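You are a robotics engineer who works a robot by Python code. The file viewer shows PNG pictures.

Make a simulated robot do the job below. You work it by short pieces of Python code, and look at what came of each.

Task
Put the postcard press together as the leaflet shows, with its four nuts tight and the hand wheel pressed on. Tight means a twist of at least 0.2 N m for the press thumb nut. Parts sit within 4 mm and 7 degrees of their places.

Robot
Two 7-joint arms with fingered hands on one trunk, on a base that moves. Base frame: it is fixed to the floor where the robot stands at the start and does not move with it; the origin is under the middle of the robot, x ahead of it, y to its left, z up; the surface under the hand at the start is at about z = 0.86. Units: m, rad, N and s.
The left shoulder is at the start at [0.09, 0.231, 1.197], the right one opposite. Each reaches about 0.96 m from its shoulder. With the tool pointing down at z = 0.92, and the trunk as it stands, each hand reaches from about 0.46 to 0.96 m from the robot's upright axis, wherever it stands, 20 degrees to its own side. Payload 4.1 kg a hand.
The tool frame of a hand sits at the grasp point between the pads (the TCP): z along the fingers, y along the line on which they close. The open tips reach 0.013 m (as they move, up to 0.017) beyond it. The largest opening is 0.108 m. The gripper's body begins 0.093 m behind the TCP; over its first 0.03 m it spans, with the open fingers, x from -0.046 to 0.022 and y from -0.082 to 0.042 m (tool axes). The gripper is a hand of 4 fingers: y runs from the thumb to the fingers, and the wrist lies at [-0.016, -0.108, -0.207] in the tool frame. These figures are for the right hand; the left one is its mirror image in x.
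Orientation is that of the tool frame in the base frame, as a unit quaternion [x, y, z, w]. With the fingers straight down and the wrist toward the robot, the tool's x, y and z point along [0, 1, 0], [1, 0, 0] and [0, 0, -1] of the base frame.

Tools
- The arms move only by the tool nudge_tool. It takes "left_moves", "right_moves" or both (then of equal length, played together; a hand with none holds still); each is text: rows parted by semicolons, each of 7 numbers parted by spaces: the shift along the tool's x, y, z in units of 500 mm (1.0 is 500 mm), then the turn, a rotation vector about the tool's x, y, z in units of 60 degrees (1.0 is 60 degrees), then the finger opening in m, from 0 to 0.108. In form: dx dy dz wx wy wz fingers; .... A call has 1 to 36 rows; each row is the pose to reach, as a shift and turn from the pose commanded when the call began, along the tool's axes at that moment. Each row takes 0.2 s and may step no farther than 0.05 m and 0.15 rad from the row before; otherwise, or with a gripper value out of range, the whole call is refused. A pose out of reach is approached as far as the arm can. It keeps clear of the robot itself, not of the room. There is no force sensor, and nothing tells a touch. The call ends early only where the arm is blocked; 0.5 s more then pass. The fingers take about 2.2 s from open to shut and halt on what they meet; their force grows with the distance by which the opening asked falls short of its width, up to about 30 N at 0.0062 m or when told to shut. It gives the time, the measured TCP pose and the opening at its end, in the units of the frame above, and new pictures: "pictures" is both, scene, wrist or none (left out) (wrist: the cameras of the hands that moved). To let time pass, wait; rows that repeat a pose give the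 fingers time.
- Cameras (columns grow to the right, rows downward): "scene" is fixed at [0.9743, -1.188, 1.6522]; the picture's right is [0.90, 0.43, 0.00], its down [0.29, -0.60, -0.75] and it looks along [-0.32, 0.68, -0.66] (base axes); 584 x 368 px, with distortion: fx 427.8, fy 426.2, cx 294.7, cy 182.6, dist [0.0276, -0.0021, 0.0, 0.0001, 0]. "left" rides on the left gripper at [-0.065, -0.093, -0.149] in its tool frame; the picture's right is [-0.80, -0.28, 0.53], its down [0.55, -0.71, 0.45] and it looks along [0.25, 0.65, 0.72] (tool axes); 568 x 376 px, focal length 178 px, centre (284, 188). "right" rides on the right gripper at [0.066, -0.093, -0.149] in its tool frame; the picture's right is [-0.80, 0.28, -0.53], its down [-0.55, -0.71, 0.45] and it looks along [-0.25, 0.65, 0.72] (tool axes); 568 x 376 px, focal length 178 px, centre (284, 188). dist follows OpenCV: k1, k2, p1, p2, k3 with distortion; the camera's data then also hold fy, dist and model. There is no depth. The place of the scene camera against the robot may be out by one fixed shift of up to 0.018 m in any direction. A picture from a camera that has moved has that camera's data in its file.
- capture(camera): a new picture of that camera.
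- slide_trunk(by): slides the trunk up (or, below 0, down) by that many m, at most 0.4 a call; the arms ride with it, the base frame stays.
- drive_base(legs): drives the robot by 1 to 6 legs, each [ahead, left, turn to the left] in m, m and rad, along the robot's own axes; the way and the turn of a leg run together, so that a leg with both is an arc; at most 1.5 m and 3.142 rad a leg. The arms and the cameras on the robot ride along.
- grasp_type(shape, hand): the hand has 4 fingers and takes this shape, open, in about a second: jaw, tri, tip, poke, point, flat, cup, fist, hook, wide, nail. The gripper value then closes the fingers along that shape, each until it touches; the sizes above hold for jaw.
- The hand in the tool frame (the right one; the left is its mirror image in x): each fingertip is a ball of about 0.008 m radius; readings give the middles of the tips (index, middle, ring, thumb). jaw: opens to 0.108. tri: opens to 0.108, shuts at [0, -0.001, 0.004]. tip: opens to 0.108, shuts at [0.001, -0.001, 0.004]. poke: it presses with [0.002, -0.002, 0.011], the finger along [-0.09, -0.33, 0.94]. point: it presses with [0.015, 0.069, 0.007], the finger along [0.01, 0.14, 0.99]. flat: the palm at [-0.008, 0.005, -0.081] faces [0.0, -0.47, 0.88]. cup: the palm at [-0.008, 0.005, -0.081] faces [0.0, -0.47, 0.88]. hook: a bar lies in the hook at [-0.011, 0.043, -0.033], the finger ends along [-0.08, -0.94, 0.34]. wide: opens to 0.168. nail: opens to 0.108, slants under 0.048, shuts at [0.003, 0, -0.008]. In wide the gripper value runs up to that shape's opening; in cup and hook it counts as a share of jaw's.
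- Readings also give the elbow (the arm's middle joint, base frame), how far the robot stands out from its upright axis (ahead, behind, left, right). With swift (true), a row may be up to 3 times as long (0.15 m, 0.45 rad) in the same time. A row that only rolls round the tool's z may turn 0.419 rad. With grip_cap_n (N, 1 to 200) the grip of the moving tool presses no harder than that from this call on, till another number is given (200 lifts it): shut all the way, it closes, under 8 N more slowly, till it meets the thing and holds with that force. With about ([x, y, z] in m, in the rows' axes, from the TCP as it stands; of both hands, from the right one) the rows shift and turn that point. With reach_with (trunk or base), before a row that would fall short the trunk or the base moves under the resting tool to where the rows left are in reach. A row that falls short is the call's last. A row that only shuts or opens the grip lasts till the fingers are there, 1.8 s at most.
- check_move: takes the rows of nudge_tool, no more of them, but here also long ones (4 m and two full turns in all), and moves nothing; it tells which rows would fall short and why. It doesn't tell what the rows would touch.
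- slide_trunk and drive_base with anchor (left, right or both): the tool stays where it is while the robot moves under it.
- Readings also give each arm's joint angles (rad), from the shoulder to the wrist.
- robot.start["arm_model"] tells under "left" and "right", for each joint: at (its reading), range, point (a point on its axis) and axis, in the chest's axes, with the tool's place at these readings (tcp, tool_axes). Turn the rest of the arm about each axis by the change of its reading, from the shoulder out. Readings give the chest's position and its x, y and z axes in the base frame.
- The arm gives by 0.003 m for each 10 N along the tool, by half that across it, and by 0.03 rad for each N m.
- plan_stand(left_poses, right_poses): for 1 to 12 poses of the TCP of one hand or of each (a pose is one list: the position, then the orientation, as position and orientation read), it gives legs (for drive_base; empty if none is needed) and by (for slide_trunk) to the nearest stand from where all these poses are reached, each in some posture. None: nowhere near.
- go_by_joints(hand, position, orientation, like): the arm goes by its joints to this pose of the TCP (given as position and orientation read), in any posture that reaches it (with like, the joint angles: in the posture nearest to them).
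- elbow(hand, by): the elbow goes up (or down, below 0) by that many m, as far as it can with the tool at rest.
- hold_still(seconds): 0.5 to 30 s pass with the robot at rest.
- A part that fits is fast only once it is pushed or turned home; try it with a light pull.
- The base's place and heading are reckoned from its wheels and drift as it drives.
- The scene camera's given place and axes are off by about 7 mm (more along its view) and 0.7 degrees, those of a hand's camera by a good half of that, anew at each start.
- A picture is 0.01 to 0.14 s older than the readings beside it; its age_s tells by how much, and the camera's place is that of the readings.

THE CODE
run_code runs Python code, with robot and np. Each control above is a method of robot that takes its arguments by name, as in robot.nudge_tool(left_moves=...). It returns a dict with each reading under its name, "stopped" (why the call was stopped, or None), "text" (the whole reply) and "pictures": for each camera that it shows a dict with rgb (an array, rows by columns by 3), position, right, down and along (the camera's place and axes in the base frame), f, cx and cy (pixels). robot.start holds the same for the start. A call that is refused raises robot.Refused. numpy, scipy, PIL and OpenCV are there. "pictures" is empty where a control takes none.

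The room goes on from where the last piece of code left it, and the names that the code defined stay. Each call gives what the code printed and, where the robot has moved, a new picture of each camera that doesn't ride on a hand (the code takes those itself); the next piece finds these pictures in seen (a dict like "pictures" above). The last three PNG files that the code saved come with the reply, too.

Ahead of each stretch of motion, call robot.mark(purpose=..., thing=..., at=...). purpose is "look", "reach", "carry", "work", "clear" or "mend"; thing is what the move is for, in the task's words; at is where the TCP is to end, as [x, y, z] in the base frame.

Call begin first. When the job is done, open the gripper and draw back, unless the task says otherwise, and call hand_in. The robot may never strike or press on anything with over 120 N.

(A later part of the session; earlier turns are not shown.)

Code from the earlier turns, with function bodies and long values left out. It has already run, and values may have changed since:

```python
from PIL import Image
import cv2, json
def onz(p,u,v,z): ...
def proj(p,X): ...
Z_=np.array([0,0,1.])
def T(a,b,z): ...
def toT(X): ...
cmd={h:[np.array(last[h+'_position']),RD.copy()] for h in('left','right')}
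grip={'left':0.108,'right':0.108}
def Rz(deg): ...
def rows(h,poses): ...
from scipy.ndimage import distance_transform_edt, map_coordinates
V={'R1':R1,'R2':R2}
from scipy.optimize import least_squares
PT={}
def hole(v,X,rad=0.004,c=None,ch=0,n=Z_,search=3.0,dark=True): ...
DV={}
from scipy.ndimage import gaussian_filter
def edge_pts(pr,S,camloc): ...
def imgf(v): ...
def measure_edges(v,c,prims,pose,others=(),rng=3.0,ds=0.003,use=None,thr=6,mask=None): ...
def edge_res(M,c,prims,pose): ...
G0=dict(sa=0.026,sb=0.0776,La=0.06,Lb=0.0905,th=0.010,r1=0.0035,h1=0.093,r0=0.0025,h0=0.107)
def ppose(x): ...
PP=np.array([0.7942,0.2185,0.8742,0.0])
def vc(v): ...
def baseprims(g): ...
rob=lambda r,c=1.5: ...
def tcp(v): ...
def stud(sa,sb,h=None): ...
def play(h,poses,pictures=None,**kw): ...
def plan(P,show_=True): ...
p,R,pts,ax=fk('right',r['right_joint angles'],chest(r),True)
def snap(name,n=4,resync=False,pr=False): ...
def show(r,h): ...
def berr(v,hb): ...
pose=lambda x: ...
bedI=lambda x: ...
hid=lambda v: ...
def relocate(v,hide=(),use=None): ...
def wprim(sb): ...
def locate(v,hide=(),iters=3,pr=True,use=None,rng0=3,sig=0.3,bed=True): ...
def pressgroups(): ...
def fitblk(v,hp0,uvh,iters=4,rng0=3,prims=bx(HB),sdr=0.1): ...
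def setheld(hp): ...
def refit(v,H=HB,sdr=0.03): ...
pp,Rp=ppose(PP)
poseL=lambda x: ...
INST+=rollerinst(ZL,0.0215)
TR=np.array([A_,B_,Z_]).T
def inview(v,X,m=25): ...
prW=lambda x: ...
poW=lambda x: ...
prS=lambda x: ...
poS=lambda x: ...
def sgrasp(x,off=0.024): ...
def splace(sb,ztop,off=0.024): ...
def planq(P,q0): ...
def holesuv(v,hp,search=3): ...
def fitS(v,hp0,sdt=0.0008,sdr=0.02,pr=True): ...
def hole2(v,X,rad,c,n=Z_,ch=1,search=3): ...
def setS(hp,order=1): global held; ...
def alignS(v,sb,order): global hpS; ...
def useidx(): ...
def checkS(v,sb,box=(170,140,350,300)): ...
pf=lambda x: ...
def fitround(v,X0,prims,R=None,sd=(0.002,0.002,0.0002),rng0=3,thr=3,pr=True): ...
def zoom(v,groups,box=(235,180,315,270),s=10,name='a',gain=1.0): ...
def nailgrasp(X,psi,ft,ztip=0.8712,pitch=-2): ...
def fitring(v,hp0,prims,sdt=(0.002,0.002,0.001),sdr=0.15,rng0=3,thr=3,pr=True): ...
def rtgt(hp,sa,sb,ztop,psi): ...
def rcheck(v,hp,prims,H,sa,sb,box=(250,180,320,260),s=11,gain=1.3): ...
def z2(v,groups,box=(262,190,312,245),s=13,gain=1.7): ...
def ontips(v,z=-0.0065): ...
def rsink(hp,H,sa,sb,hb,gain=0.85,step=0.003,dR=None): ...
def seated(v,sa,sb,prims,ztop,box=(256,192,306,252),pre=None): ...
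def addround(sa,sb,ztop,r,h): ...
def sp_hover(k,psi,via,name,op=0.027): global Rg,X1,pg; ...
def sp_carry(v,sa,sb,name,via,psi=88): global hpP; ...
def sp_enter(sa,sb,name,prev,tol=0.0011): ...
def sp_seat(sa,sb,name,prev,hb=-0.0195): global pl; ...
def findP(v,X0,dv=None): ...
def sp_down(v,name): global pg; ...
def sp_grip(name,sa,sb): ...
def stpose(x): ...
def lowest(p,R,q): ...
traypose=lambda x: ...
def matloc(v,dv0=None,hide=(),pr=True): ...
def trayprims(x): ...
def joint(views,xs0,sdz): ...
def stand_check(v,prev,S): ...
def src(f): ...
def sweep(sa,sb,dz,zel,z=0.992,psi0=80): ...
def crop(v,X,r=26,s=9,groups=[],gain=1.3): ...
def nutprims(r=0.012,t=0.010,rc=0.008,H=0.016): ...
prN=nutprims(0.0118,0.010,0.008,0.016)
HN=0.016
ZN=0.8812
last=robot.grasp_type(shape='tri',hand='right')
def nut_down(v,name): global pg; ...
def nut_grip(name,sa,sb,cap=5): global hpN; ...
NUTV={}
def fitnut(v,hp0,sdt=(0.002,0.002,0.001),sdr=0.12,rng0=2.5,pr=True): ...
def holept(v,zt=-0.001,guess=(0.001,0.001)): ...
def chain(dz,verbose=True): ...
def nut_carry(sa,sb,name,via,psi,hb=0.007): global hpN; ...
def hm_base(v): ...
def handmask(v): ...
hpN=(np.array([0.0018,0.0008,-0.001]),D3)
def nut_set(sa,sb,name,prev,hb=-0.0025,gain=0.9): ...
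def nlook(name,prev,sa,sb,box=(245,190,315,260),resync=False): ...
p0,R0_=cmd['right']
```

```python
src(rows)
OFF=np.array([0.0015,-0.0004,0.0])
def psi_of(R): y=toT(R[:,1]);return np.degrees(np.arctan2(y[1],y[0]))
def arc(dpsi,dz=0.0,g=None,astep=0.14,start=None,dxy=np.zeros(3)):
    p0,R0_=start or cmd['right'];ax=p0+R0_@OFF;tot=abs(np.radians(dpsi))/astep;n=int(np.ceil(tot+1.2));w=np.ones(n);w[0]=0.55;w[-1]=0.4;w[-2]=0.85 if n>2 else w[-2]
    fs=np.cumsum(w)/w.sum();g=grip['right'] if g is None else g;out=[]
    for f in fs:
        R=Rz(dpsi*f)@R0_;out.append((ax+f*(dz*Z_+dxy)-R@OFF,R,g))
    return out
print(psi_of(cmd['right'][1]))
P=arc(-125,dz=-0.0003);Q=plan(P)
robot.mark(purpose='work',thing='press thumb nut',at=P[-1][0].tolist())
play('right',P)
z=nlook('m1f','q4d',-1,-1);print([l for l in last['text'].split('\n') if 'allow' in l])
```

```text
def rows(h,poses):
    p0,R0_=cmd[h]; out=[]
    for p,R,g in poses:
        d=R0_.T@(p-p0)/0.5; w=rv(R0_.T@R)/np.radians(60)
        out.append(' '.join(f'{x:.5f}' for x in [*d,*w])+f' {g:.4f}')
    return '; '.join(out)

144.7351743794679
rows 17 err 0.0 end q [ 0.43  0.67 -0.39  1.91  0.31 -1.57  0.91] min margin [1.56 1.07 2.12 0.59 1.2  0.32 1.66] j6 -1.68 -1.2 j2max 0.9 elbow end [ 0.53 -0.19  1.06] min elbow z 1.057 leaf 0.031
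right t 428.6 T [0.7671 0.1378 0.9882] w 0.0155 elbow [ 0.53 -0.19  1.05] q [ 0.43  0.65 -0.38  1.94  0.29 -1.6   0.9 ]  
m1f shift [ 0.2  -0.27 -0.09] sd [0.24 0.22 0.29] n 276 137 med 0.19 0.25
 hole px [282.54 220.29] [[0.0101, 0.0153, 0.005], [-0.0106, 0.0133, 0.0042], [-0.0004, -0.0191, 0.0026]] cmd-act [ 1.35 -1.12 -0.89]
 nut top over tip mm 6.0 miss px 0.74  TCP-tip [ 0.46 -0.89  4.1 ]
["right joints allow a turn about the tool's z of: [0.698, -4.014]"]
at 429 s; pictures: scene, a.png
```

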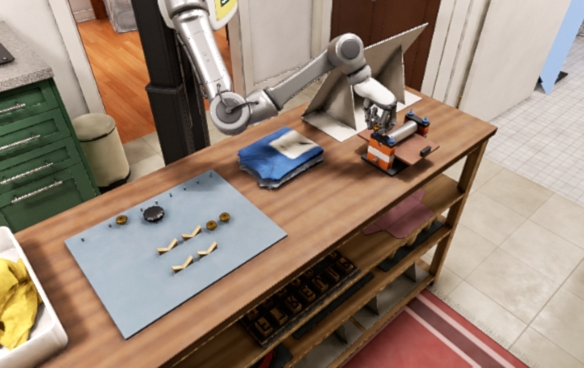

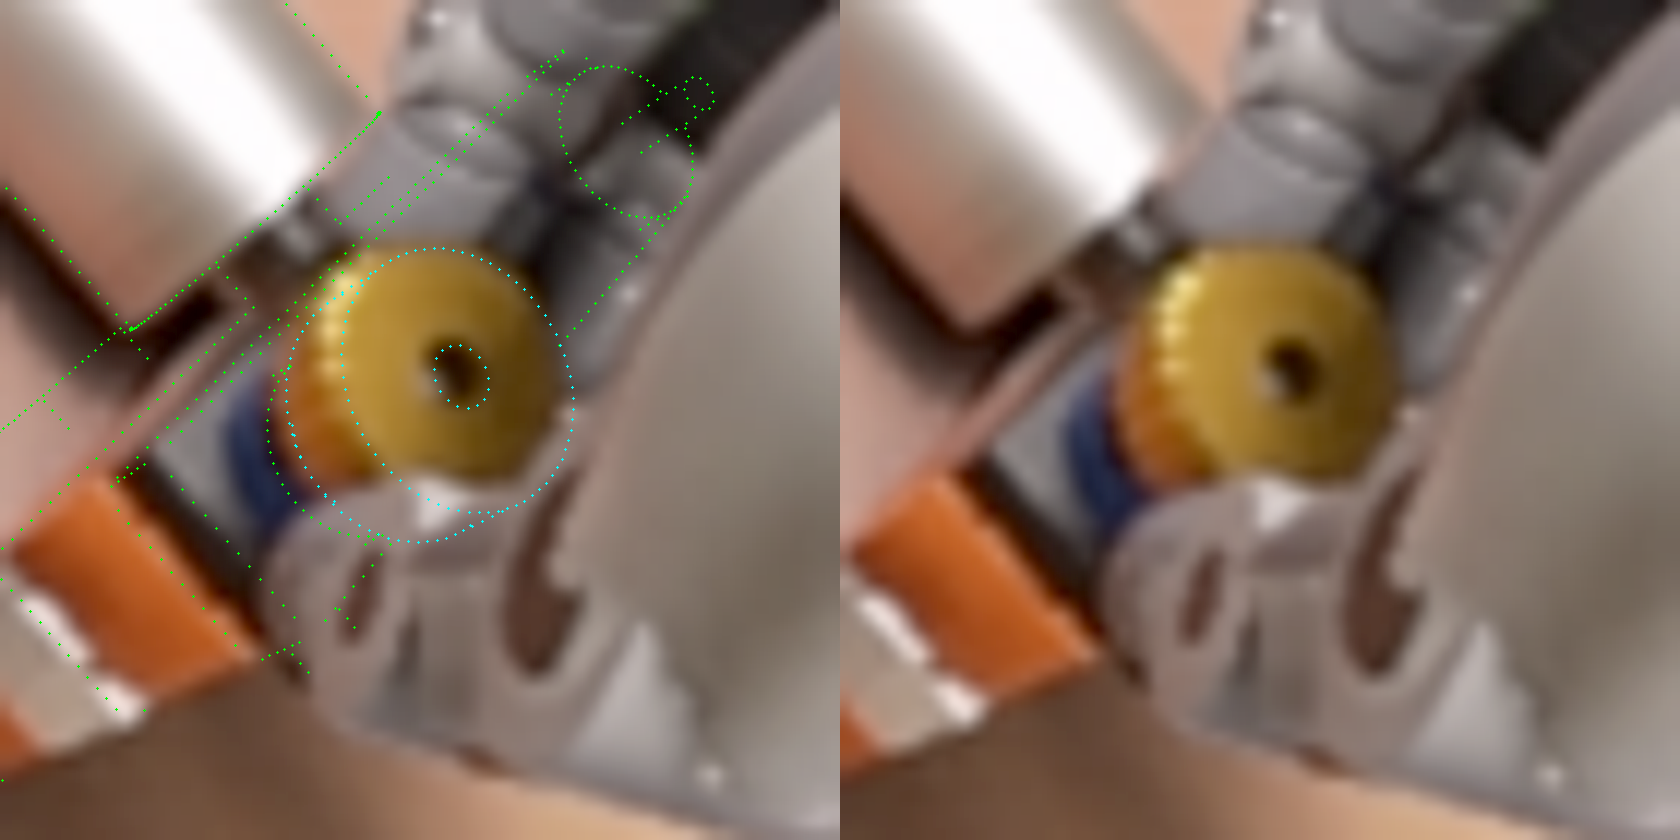

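```python
def back(dpsi,op=0.032,astep=0.28,dz=0.0,dxy=np.zeros(3)):
    p0,R0_=cmd['right']
    return [(p0,R0_,op)]+arc(dpsi,dz=dz,g=op,astep=astep,dxy=dxy)
P=back(125,dz=0.0005);plan(P)
try: play('right',P)
except robot.Refused as ex: print('refused',ex)
else:
    z=nlook('m1g','m1e',-1,-1)
```

```text
rows 10 err 0.0 end q [ 0.83  0.83 -0.51  1.27  1.71 -1.7  -1.42] min margin [1.56 1.05 2.06 0.59 1.16 0.31 1.59] j6 -1.7 -1.19 j2max 0.92 elbow end [ 0.62 -0.15  1.18] min elbow z 1.053 leaf 0.032
right t 432.0 T [0.7647 0.142  0.9869] w 0.0301 elbow [ 0.62 -0.15  1.18] q [ 0.82  0.84 -0.49  1.31  1.71 -1.7  -1.4 ]  
m1g shift [ 3.48 -3.75  0.76] sd [0.32 0.3  0.54] n 176 55 med 0.33 0.29
 hole px [281.89 220.02] [[0.0098, 0.0236, 0.0044], [-0.0103, 0.0242, 0.0037], [-0.0019, -0.0253, 0.0032]] cmd-act [ 0.15  0.61 -1.67]
 nut top over tip mm 5.2 miss px 0.78  TCP-tip [1.33 0.11 5.39]
at 432 s; pictures: scene, a.png
```

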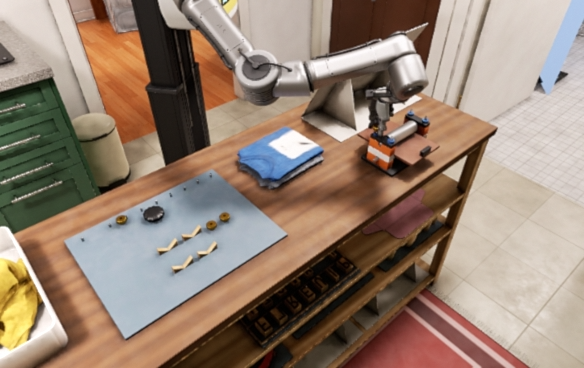

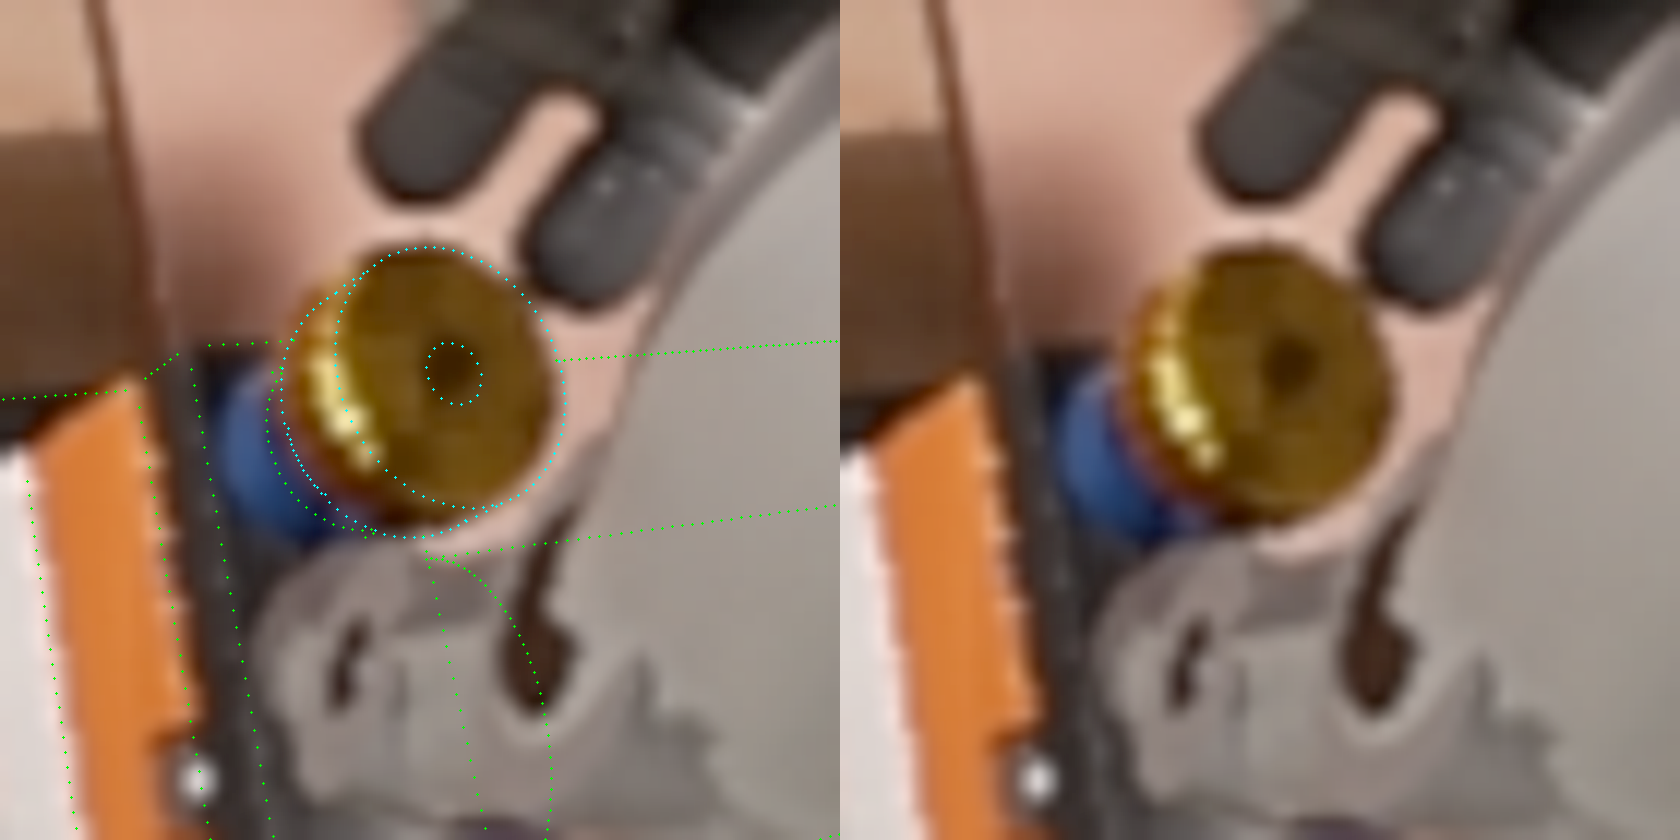

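```python
def nheight(name,sa,sb,z0=0.005):
    """nut on the stud: fit of its top over the tip, and its lateral miss"""
    s_=stud(sa,sb);c=vc(name);x=np.array([0,0,z0]);NUTV[name]=1
    pr_=nutprims(0.0120,0.010,0.008,0.016);pr_[1]=prN[1]
    try:
        for it in range(4):
            M=measure_edges(name,c,pr_,(s_+Rp@x,Rp),rng=2.5 if it<2 else 1.5,ds=0.0012,thr=3)
            M2=[]
            for i,S,u,n,w in M:
                if i==0:
                    # keep the outline only
                    X,_=edge_pts(pr_[0],S,Rp.T@(c['position']-s_-Rp@x));cl=Rp.T@(c['position']-s_-Rp@x);near=(X[:,:2]@cl[:2]/np.linalg.norm(cl[:2])>0.002)&(X[:,2]>-0.001);k=~near
                    S,u,n,w=S[k],u[k],n[k],w[k]
                if len(S): M2.append((i,S,u,n,np.maximum(w,0.6)))
            s=least_squares(lambda x:np.r_[rob(edge_res(M2,c,pr_,(s_+Rp@x,Rp))/0.3)*0.3,x[:2]/0.0002],x,x_scale=1e-3);x=s.x
    finally: NUTV.pop(name)
    return x
for v in ['m1d','m1e','m1f','m1g']: print(v,(nheight(v,-1,-1)*1000).round(2))
def tipsx(): 
    f=np.array(last['right_fingertips'])*1000;return 'tips '+str(f[[0,1,3]].round(1).tolist())
def stroke(dpsi,dz=-0.0003,cap=8,astep=0.2):
    p0,R0_=cmd['right'];play('right',[(p0,R0_,0.0)]+arc(-dpsi,dz=dz,g=0.0,astep=astep),grip_cap_n=cap);print(tipsx())
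NK=0
def cycle(sa,sb,dpsi,prev,pre='m1_',cap=8,dz=-0.0003):
    global NK
    NK+=1;stroke(dpsi,cap=cap,dz=dz);v=pre+'%de'%NK;snap(v,2)
    play('right',back(dpsi));v=pre+'%d'%NK;snap(v);DV[v]=DV[prev].copy();locate(v,use=useidx());p,R=tcp(v)
    print(v,'nut',(nheight(v,sa,sb)*1000).round(2),'axis-tip',(Rp.T@(p+R@np.array([0.0018,0.0008,0])-stud(sa,sb))*1000).round(2));return v
v=cycle(-1,-1,125,'m1g');v=cycle(-1,-1,125,v)
Image.fromarray(np.hstack([zoom(k,[],gain=1.4,name=None,s=9,box=(255,195,305,250)) for k in ['m1g','m1_1e','m1_1','m1_2e','m1_2']])).save('a.png')
```

```text
m1d [-0.05 -0.02  7.43]
m1e [-0.    0.    5.38]
m1f [0.01 0.15 5.32]
m1g [-0.2  -0.09  4.68]
right t 435.7 T [0.7692 0.1365 0.9844] w 0.0146 elbow [ 0.54 -0.2   1.06] q [ 0.44  0.7  -0.42  1.94  0.32 -1.57  0.95]  
tips [[10.9, 14.1, 5.2], [-9.2, 10.9, 4.0], [-0.6, -20.2, 2.6]]
right t 439.2 T [0.7671 0.1423 0.9871] w 0.0335 elbow [ 0.62 -0.16  1.19] q [ 0.83  0.86 -0.54  1.31  1.74 -1.67 -1.39]  
m1_1 shift [ 2.16 -4.41  0.38] sd [0.32 0.31 0.56] n 174 58 med 0.37 0.3
m1_1 nut [-0.15 -0.07  3.6 ] axis-tip [ 0.45 -0.47  4.15]
right t 443.1 T [0.7683 0.1376 0.986 ] w 0.0171 elbow [ 0.54 -0.21  1.07] q [ 0.44  0.73 -0.45  1.94  0.34 -1.56  0.98]  
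tips [[9.5, 14.6, 4.0], [-9.2, 12.0, 3.9], [-1.6, -18.9, 3.3]]
right t 446.4 T [0.7657 0.1426 0.9861] w 0.0326 elbow [ 0.62 -0.16  1.19] q [ 0.83  0.88 -0.56  1.31  1.76 -1.65 -1.4 ]  
m1_2 shift [ 1.34 -3.33 -0.29] sd [0.32 0.31 0.55] n 168 59 med 0.36 0.21
m1_2 nut [-0.15 -0.07  4.  ] axis-tip [ 0.15 -0.3   4.17]
at 446 s; pictures: scene
```

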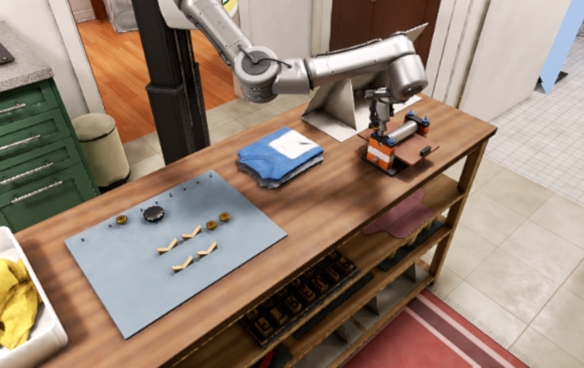

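```python
ims=[zoom(k,[],gain=1.4,name=None,s=11,box=(255,195,305,250)) for k in ['m1g','m1_1','m1_2','m1f','m1_1e','m1_2e']]
Image.fromarray(np.vstack([np.hstack(ims[:3]),np.hstack(ims[3:])])).save('a.png')
```

```text
at 446 s; pictures: a.png
```

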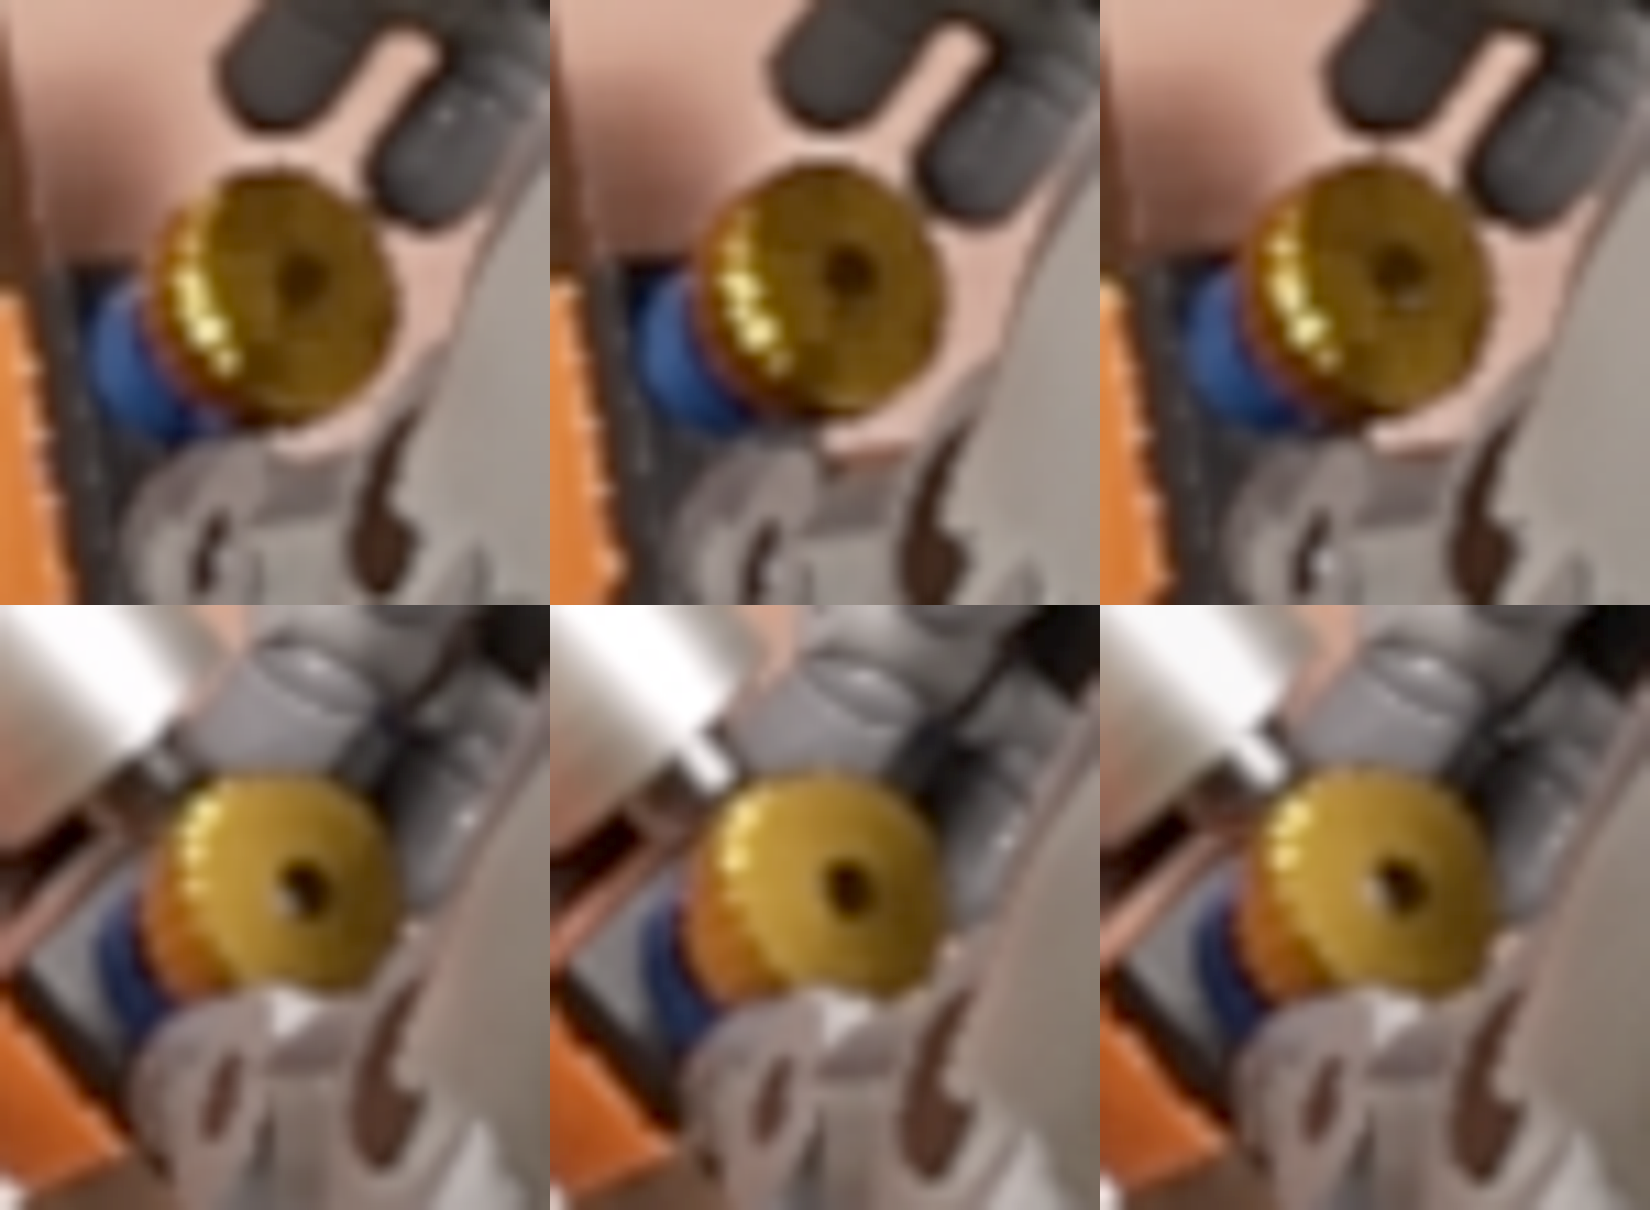

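```python
def shiftreg(v0,v1,mask):
    A=imgf(v0);B=imgf(v1);yy,xx=np.nonzero(mask);a=A[yy,xx]
    def f(x):
        b=np.stack([map_coordinates(B[...,k],[yy+x[1],xx+x[0]],order=3,prefilter=False) for k in range(3)],-1)
        return (a*(1+x[2])-b).ravel()
    A2=np.stack([map_coordinates(A[...,k],[yy,xx],order=3,prefilter=False) for k in range(3)],-1);a=A2
    best=min((least_squares(f,np.r_[g,0.],loss='soft_l1',f_scale=5) for g in [(0,0),(1,0),(-1,0),(0,1),(0,-1)]),key=lambda s:s.cost);return best.x[:2]
def relh(v0,v1,sa,sb,ztop=0.004):
    c=vc(v0);s_=stud(sa,sb);ang=np.linspace(0,2*np.pi,48)
    def hull(r,zs):
        m=np.zeros((376*4,568*4),np.uint8);X=np.vstack([s_+np.c_[r*np.cos(ang),r*np.sin(ang),np.full(48,z)] for z in zs]);cv2.fillConvexPoly(m,cv2.convexHull((proj(c,X)*4+2).astype(np.int32)),1);return m[2::4,2::4]
    k=lambda n:np.ones((n,n),np.uint8);mn=hull(0.012,[ztop,ztop-0.01]);ms=hull(0.009,[-0.013,-0.021]);hm=hm_base(v0)
    m1=(cv2.dilate(mn,k(5))>0)&(hm==0);m2=(cv2.dilate(ms,k(7))>0)&(cv2.dilate(mn,k(5))==0)&(hm==0)
    d1=shiftreg(v0,v1,m1);d2=shiftreg(v0,v1,m2);up=(proj(c,s_+(ztop-0.004)*Z_)-proj(c,s_+(ztop-0.005)*Z_));dn=proj(c,s_-0.017*Z_)
    d=d1-d2*1.09;return round(d@up/(up@up),2),round(float(np.cross(up/np.linalg.norm(up),d)),2),m1.sum(),m2.sum()
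for a,b in [('m1e','m1g'),('m1g','m1_1'),('m1_1','m1_2'),('m1g','m1_2'),('m1f','m1_1e'),('m1_1e','m1_2e')]:
    if a not in DV: DV[a]=DV['m1f'].copy()
    print(a,b,relh(a,b,-1,-1))
```

```text
m1e m1g (np.float64(-0.04), -0.41, np.int64(171), np.int64(68))
m1g m1_1 (np.float64(-0.5), -0.09, np.int64(480), np.int64(80))
m1_1 m1_2 (np.float64(-0.05), 0.19, np.int64(472), np.int64(96))
m1g m1_2 (np.float64(-0.7), 0.08, np.int64(480), np.int64(80))
m1f m1_1e (np.float64(-0.27), 0.13, np.int64(172), np.int64(63))
m1_1e m1_2e (np.float64(0.01), 0.14, np.int64(173), np.int64(75))
at 446 s; pictures: none, as the robot has not moved
```

```python
p0,R0_=cmd['right']
play('right',[(p0-0.0006*Z_,R0_,0.0)],grip_cap_n=18);print(tipsx());snap('m1h');print(last['right_joint angles'],last['right_orientation'])
play('right',arc(-35,astep=0.14));print(tipsx());snap('m1i');print(psi_of(tcp('m1i')[1]),psi_of(cmd['right'][1]))
DV['m1i']=DV['m1_2'].copy();locate('m1i',use=useidx())
Image.fromarray(np.hstack([zoom(k,[],gain=1.4,name=None,s=14,box=(255,190,310,250)) for k in ['m1h','m1i']])).save('a.png')
```

```text
right t 447.5 T [0.7669 0.1419 0.9854] w 0.019 elbow [ 0.62 -0.16  1.19] q [ 0.84  0.87 -0.56  1.3   1.76 -1.65 -1.4 ]  
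tips [[8.7, 18.5, 4.2], [-9.2, 12.5, 5.3], [-1.3, -21.1, 2.9]]
[0.84, 0.871, -0.565, 1.304, 1.756, -1.653, -1.405] [-0.27, 0.963, 0.002, 0.002]
right t 449.2 T [0.7699 0.1408 0.9859] w 0.0145 elbow [ 0.6  -0.23  1.17] q [ 0.65  0.97 -0.49  1.6   1.58 -1.29 -0.78]  
tips [[9.5, 16.3, 4.5], [-10.6, 9.2, 2.9], [-0.6, -16.9, 3.0]]
110.01658452553978 109.73517437946782
m1i shift [ 1.97 -3.1   0.06] sd [0.32 0.36 0.67] n 93 85 med 0.38 0.45
at 449 s; pictures: scene, a.png
```

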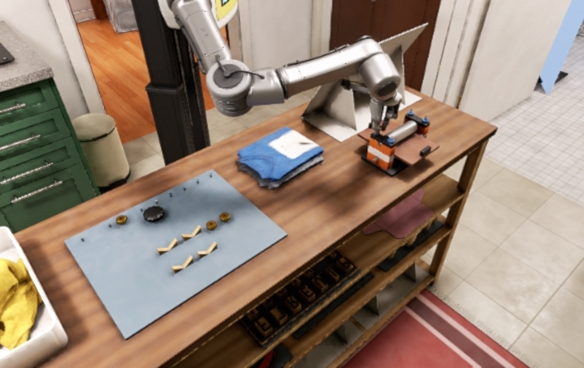

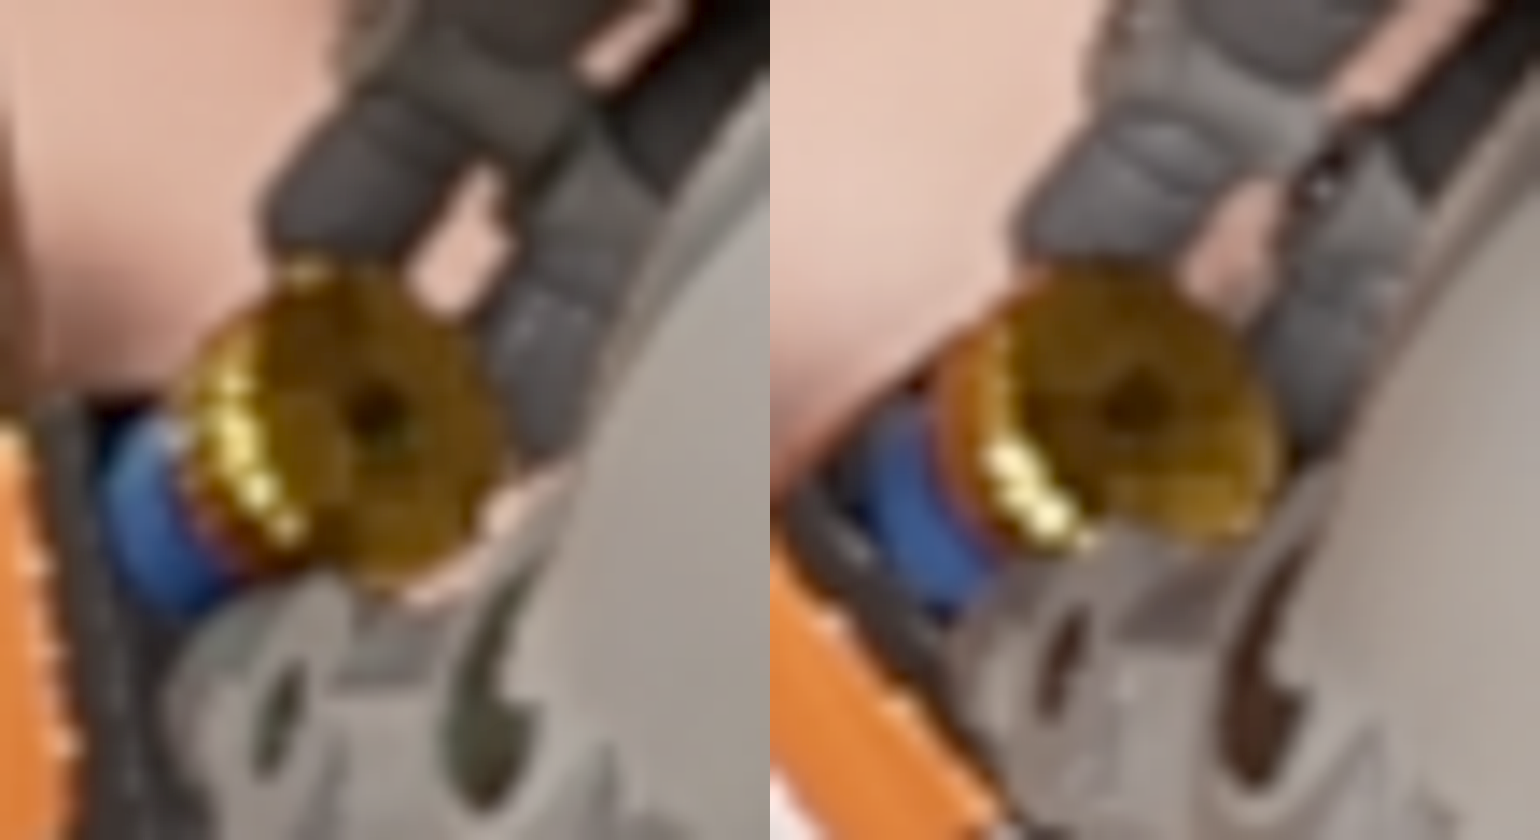

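```python
def rim(v,X,r=0.0118,dz=-0.0004,n=720,raw=True):
    c=vc(v);th=np.arange(n)*2*np.pi/n;P_=X+np.c_[r*np.cos(th),r*np.sin(th),np.full(n,dz)]@TR.T;u=proj(c,P_);im=V[v]['rgb'].astype(float).mean(2)
    return th,map_coordinates(im,[u[:,1],u[:,0]],order=3),u
import matplotlib;matplotlib.use('Agg');import matplotlib.pyplot as plt
fig,ax=plt.subplots(4,2,figsize=(16,10))
for i,(v,k) in enumerate([('p3a','N3'),('g1a','N1'),('g9b','N3'),('r1a','N4')]):
    u,s=hole(v,PT[k],0.0028,c=vc(v),search=5);X=onz(vc(v),*u,ZN);th,I,u=rim(v,X);I2=I-gaussian_filter(I,12,mode='wrap');ax[i,0].plot(np.degrees(th),I);F=np.abs(np.fft.rfft(I2));ax[i,1].plot(F[:70]);print(v,F[15:70].argsort()[::-1][:4]+15)
plt.savefig('a.png')
```

```text
Traceback (most recent call last):
  File "code248", line 4, in <module>
    import matplotlib;matplotlib.use('Agg');import matplotlib.pyplot as plt
    ^^^^^^^^^^^^^^^^^
ModuleNotFoundError: No module named 'matplotlib'
at 449 s; pictures: none, as the robot has not moved
```

```python
def unroll(v,X,n=720):
    c=vc(v);th=np.arange(n)*2*np.pi/n;rowsl=[]
    prof=[(r,0) for r in np.arange(0.009,0.0115,0.0001)]+[(0.0115+f*0.0008,-f*0.0008) for f in np.arange(0,1,0.125)]+[(0.0123,-z) for z in np.arange(0.0008,0.006,0.00015)]
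    for r,dz in prof:
        u=proj(c,X+np.c_[r*np.cos(th),r*np.sin(th),np.full(n,dz)]@TR.T);rowsl.append(np.stack([map_coordinates(V[v]['rgb'][...,k].astype(float),[u[:,1],u[:,0]],order=3) for k in range(3)],-1))
    return np.array(rowsl)
ims=[]
for v,k in [('p3a','N3'),('g1a','N1'),('g9b','N3'),('r1a','N4'),('g10a','N3'),('g9b','N4')]:
    u,s=hole(v,PT[k],0.0028,c=vc(v),search=5);X=onz(vc(v),*u,ZN);U=unroll(v,X);ims.append(U);I=U[22:36].mean((0,2));I2=I-gaussian_filter(I,12,mode='wrap');F=np.abs(np.fft.rfft(I2));print(v,F[15:70].argsort()[::-1][:5]+15)
Image.fromarray(np.clip(np.vstack(ims),0,255).astype(np.uint8)).resize((1800,900)).save('a.png')
```

```text
p3a [24 25 29 26 17]
g1a [24 26 25 15 17]
g9b [23 24 27 19 20]
r1a [23 22 21 28 20]
g10a [23 22 16 25 24]
g9b [20 23 27 28 21]
at 449 s; pictures: a.png
```

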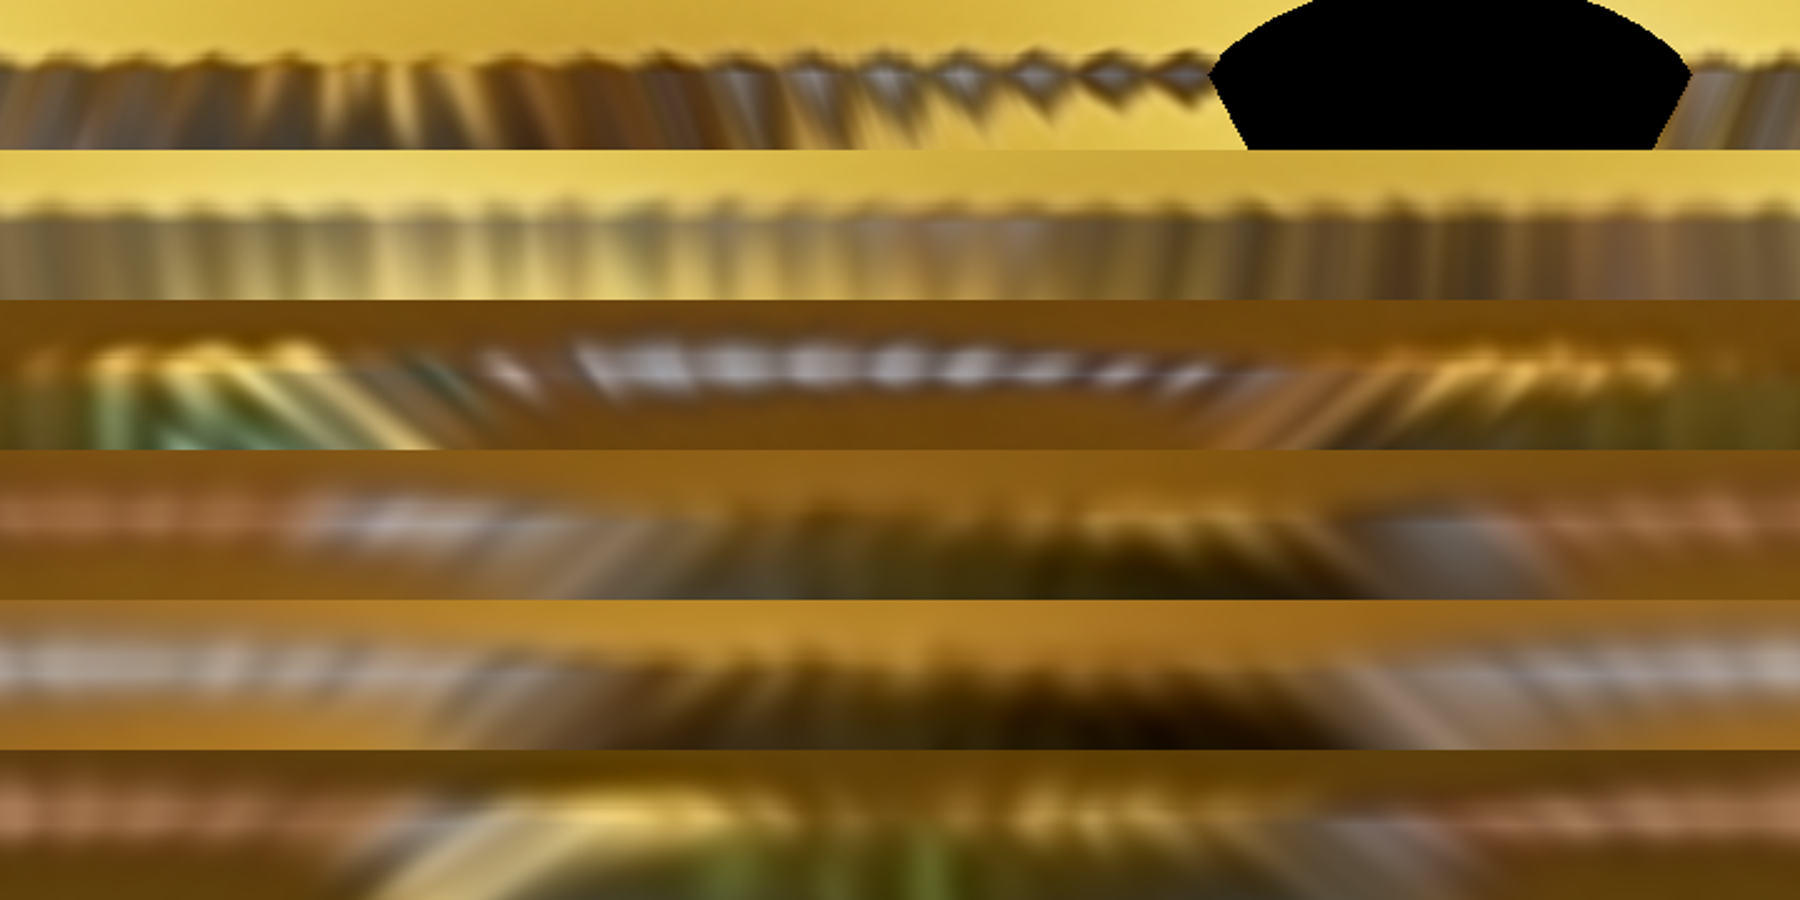

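```python
def nutcentre(v,sa,sb):
    s_=stud(sa,sb);c=vc(v);x=np.array([0,0,0.004]);NUTV[v]=1;pr_=nutprims(0.0120,0.010,0.008,0.016);pr_[1]=prN[1]
    try:
        for it in range(5):
            M=measure_edges(v,c,pr_,(s_+Rp@x,Rp),rng=3 if it<2 else 1.5,ds=0.001,thr=3);M2=[]
            for i,S,u,n,w in M:
                if i==0:
                    cl=Rp.T@(c['position']-s_-Rp@x);X,_=edge_pts(pr_[0],S,cl);k=~((X[:,:2]@cl[:2]/np.linalg.norm(cl[:2])>0.002)&(X[:,2]>-0.001));S,u,n,w=S[k],u[k],n[k],w[k]
                if len(S): M2.append((i,S,u,n,np.maximum(w,0.6)))
            x=least_squares(lambda x:np.r_[rob(edge_res(M2,c,pr_,(s_+Rp@x,Rp))/0.3)*0.3,x[:2]/0.0012],x,x_scale=1e-3).x
    finally: NUTV.pop(v)
    return s_+Rp@x
def phase(v,sa,sb,X=None):
    X=nutcentre(v,sa,sb) if X is None else X;c=vc(v);th=np.arange(720)*np.pi/360;d=toT(c['position']-X);az=np.arctan2(d[1],d[0]);rel=(th-az+np.pi)%(2*np.pi)-np.pi
    U=unroll(v,X);I=U[24:33].mean((0,2));u=proj(c,X+np.c_[0.012*np.cos(th),0.012*np.sin(th),0*th]@TR.T)
    NUTV[v]=1;hm=cv2.dilate(handmask(v),np.ones((3,3),np.uint8));NUTV.pop(v)
    w=gaussian_filter(((np.abs(rel)<1.25)&(hm[u[:,1].round().astype(int),u[:,0].round().astype(int)]==0))*1.0,8,mode='wrap')
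    I2=I-gaussian_filter(I,12,mode='wrap');z=(I2*w*np.exp(24j*th)).sum()/w.sum()
    return round(np.degrees(np.angle(z))/24%15,1),round(abs(z),2),U
ims=[]
for v in ['m1d','m1e','m1f','m1g','m1_1e','m1_1','m1_2e','m1_2','m1h','m1i']:
    if v not in DV: DV[v]=DV['m1f' if v[-1]=='e' else 'm1_2'].copy();locate(v,use=useidx(),pr=False)
    ph,am,U=phase(v,-1,-1);print(v,round(psi_of(tcp(v)[1]),1),ph,am);ims.append(U[12:52])
Image.fromarray(np.clip(np.vstack(ims),0,255).astype(np.uint8)).resize((1800,1000)).save('a.png')
```

```text
m1d 144.9 7.6 7.6
m1e 144.7 3.2 2.23
m1f 20.0 6.0 3.18
m1g 145.5 6.5 4.21
m1_1e 20.0 7.9 2.56
m1_1 145.1 11.4 4.03
m1_2e 20.0 7.5 2.48
m1_2 144.8 9.4 4.39
m1h 145.2 10.8 4.04
m1i 110.0 10.1 1.33
at 449 s; pictures: a.png
```

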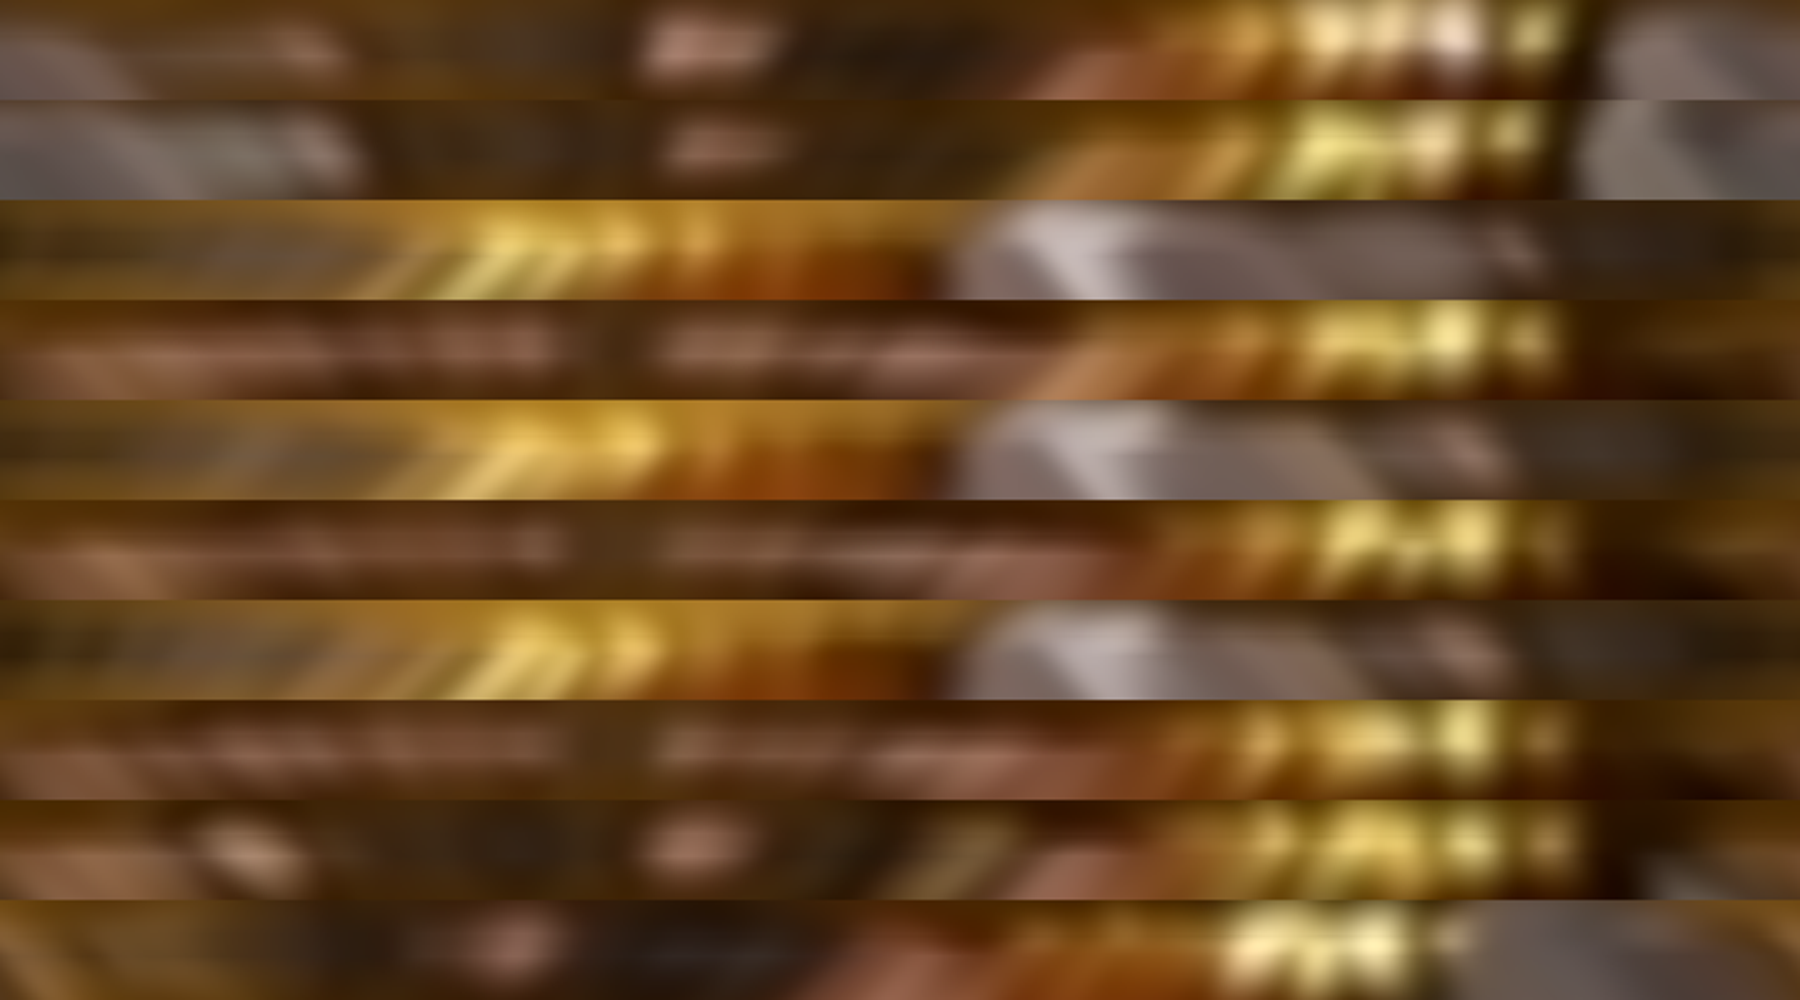

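```python
ims=[]
for v in ['m1j','m1k']:
    play('right',arc(-37.5,astep=0.16,dz=-0.0001));print(tipsx());snap(v,6);DV[v]=T(0.001,-0.0015,0);locate(v,use=useidx());ph,am,U=phase(v,-1,-1);print(v,round(psi_of(tcp(v)[1]),1),ph,am,(nheight(v,-1,-1)*1000).round(2))
Image.fromarray(np.hstack([zoom(k,[],gain=1.2,name=None,s=11,box=(255,190,310,250)) for k in ['m1i','m1j','m1k']])).save('a.png')
```

```text
right t 450.9 T [0.7709 0.1386 0.9861] w 0.0138 elbow [ 0.57 -0.27  1.15] q [ 0.48  0.99 -0.47  1.87  1.06 -1.1   0.07]  
tips [[9.5, 16.3, 4.5], [-9.0, 9.9, 2.8], [-0.6, -16.9, 3.0]]
m1j shift [ 0.42 -2.58  0.92] sd [0.33 0.32 0.37] n 247 75 med 0.26 0.44
m1j 72.4 13.6 0.1 [-0.09  0.11  4.31]
right t 452.6 T [0.769  0.1355 0.9858] w 0.0144 elbow [ 0.55 -0.24  1.1 ] q [ 0.44  0.84 -0.47  1.96  0.52 -1.38  0.79]  
tips [[10.5, 15.2, 4.3], [-10.3, 8.5, 3.8], [-0.1, -17.9, 2.7]]
m1k shift [-0.15 -0.16 -1.39] sd [0.3  0.27 0.35] n 278 120 med 0.28 0.42
m1k 35.0 8.7 2.54 [-0.03  0.16  4.83]
at 453 s; pictures: scene, a.png
```

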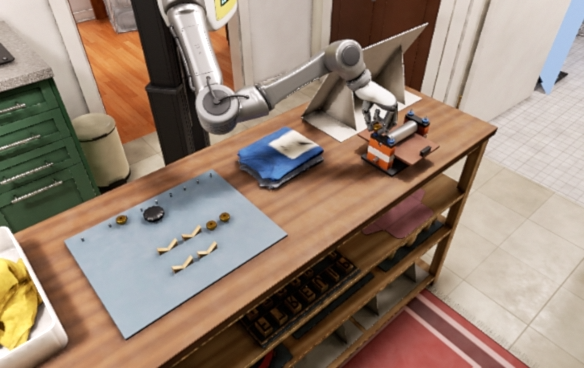

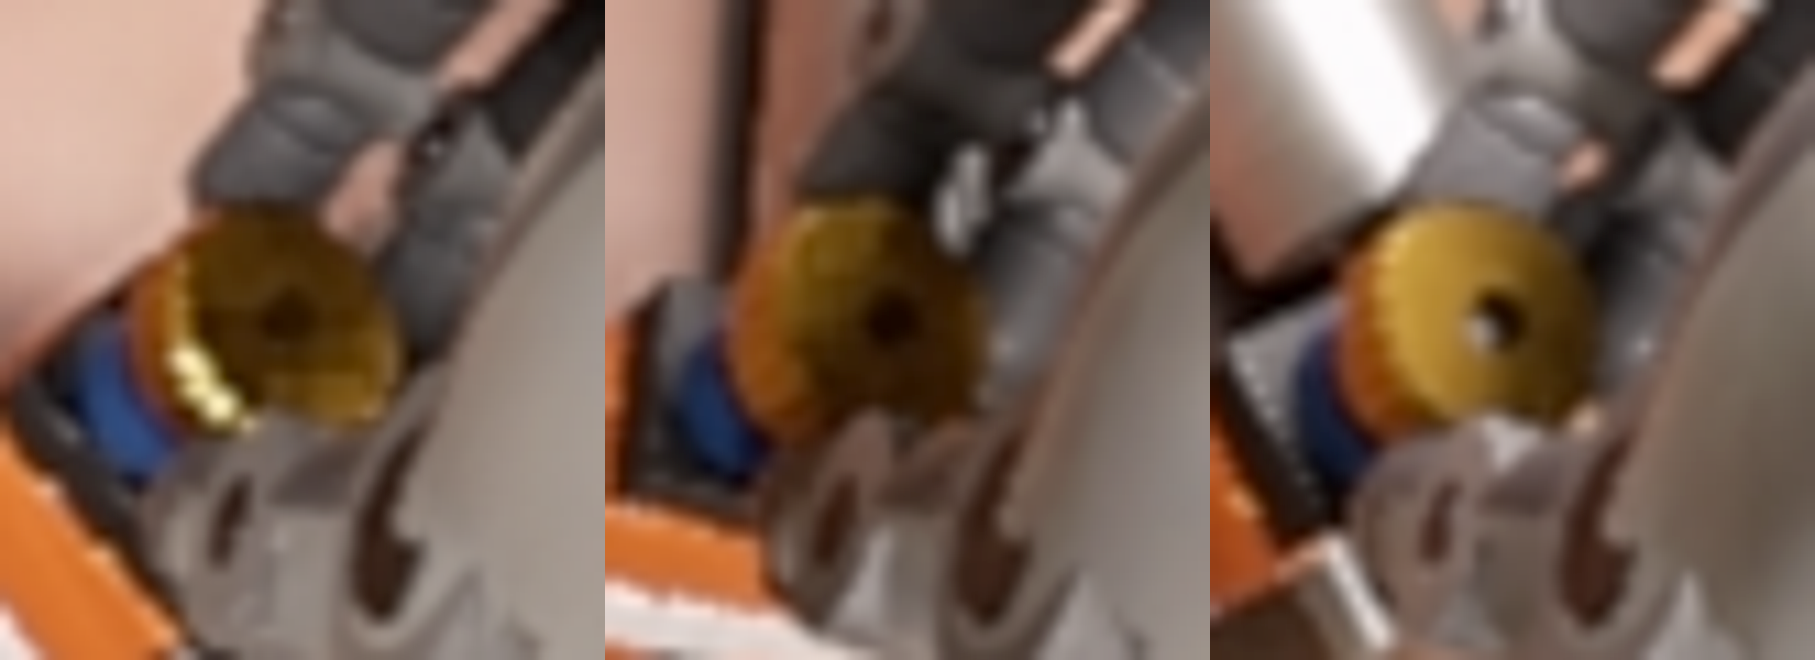

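```python
v='m1l'
play('right',arc(-7.5,astep=0.14));print(tipsx());snap(v,6);DV[v]=DV['m1k'].copy();locate(v,use=useidx());ph,am,U=phase(v,-1,-1);print(v,round(psi_of(tcp(v)[1]),1),ph,am,(nheight(v,-1,-1)*1000).round(2))
Image.fromarray(np.hstack([zoom(k,[],gain=1.0,name=None,s=18,box=(260,200,300,245)) for k in ['m1k','m1l']])).save('a.png')
```

```text
right t 453.7 T [0.7685 0.1354 0.9858] w 0.0149 elbow [ 0.55 -0.23  1.09] q [ 0.44  0.8  -0.48  1.96  0.43 -1.46  0.91]  
tips [[8.7, 14.5, 3.6], [-9.1, 10.5, 4.0], [-0.1, -17.9, 2.7]]
m1l shift [ 1.78 -1.38 -0.43] sd [0.27 0.24 0.31] n 291 131 med 0.23 0.48
m1l 27.5 13.3 2.1 [-0.    0.17  5.01]
at 454 s; pictures: scene, a.png
```

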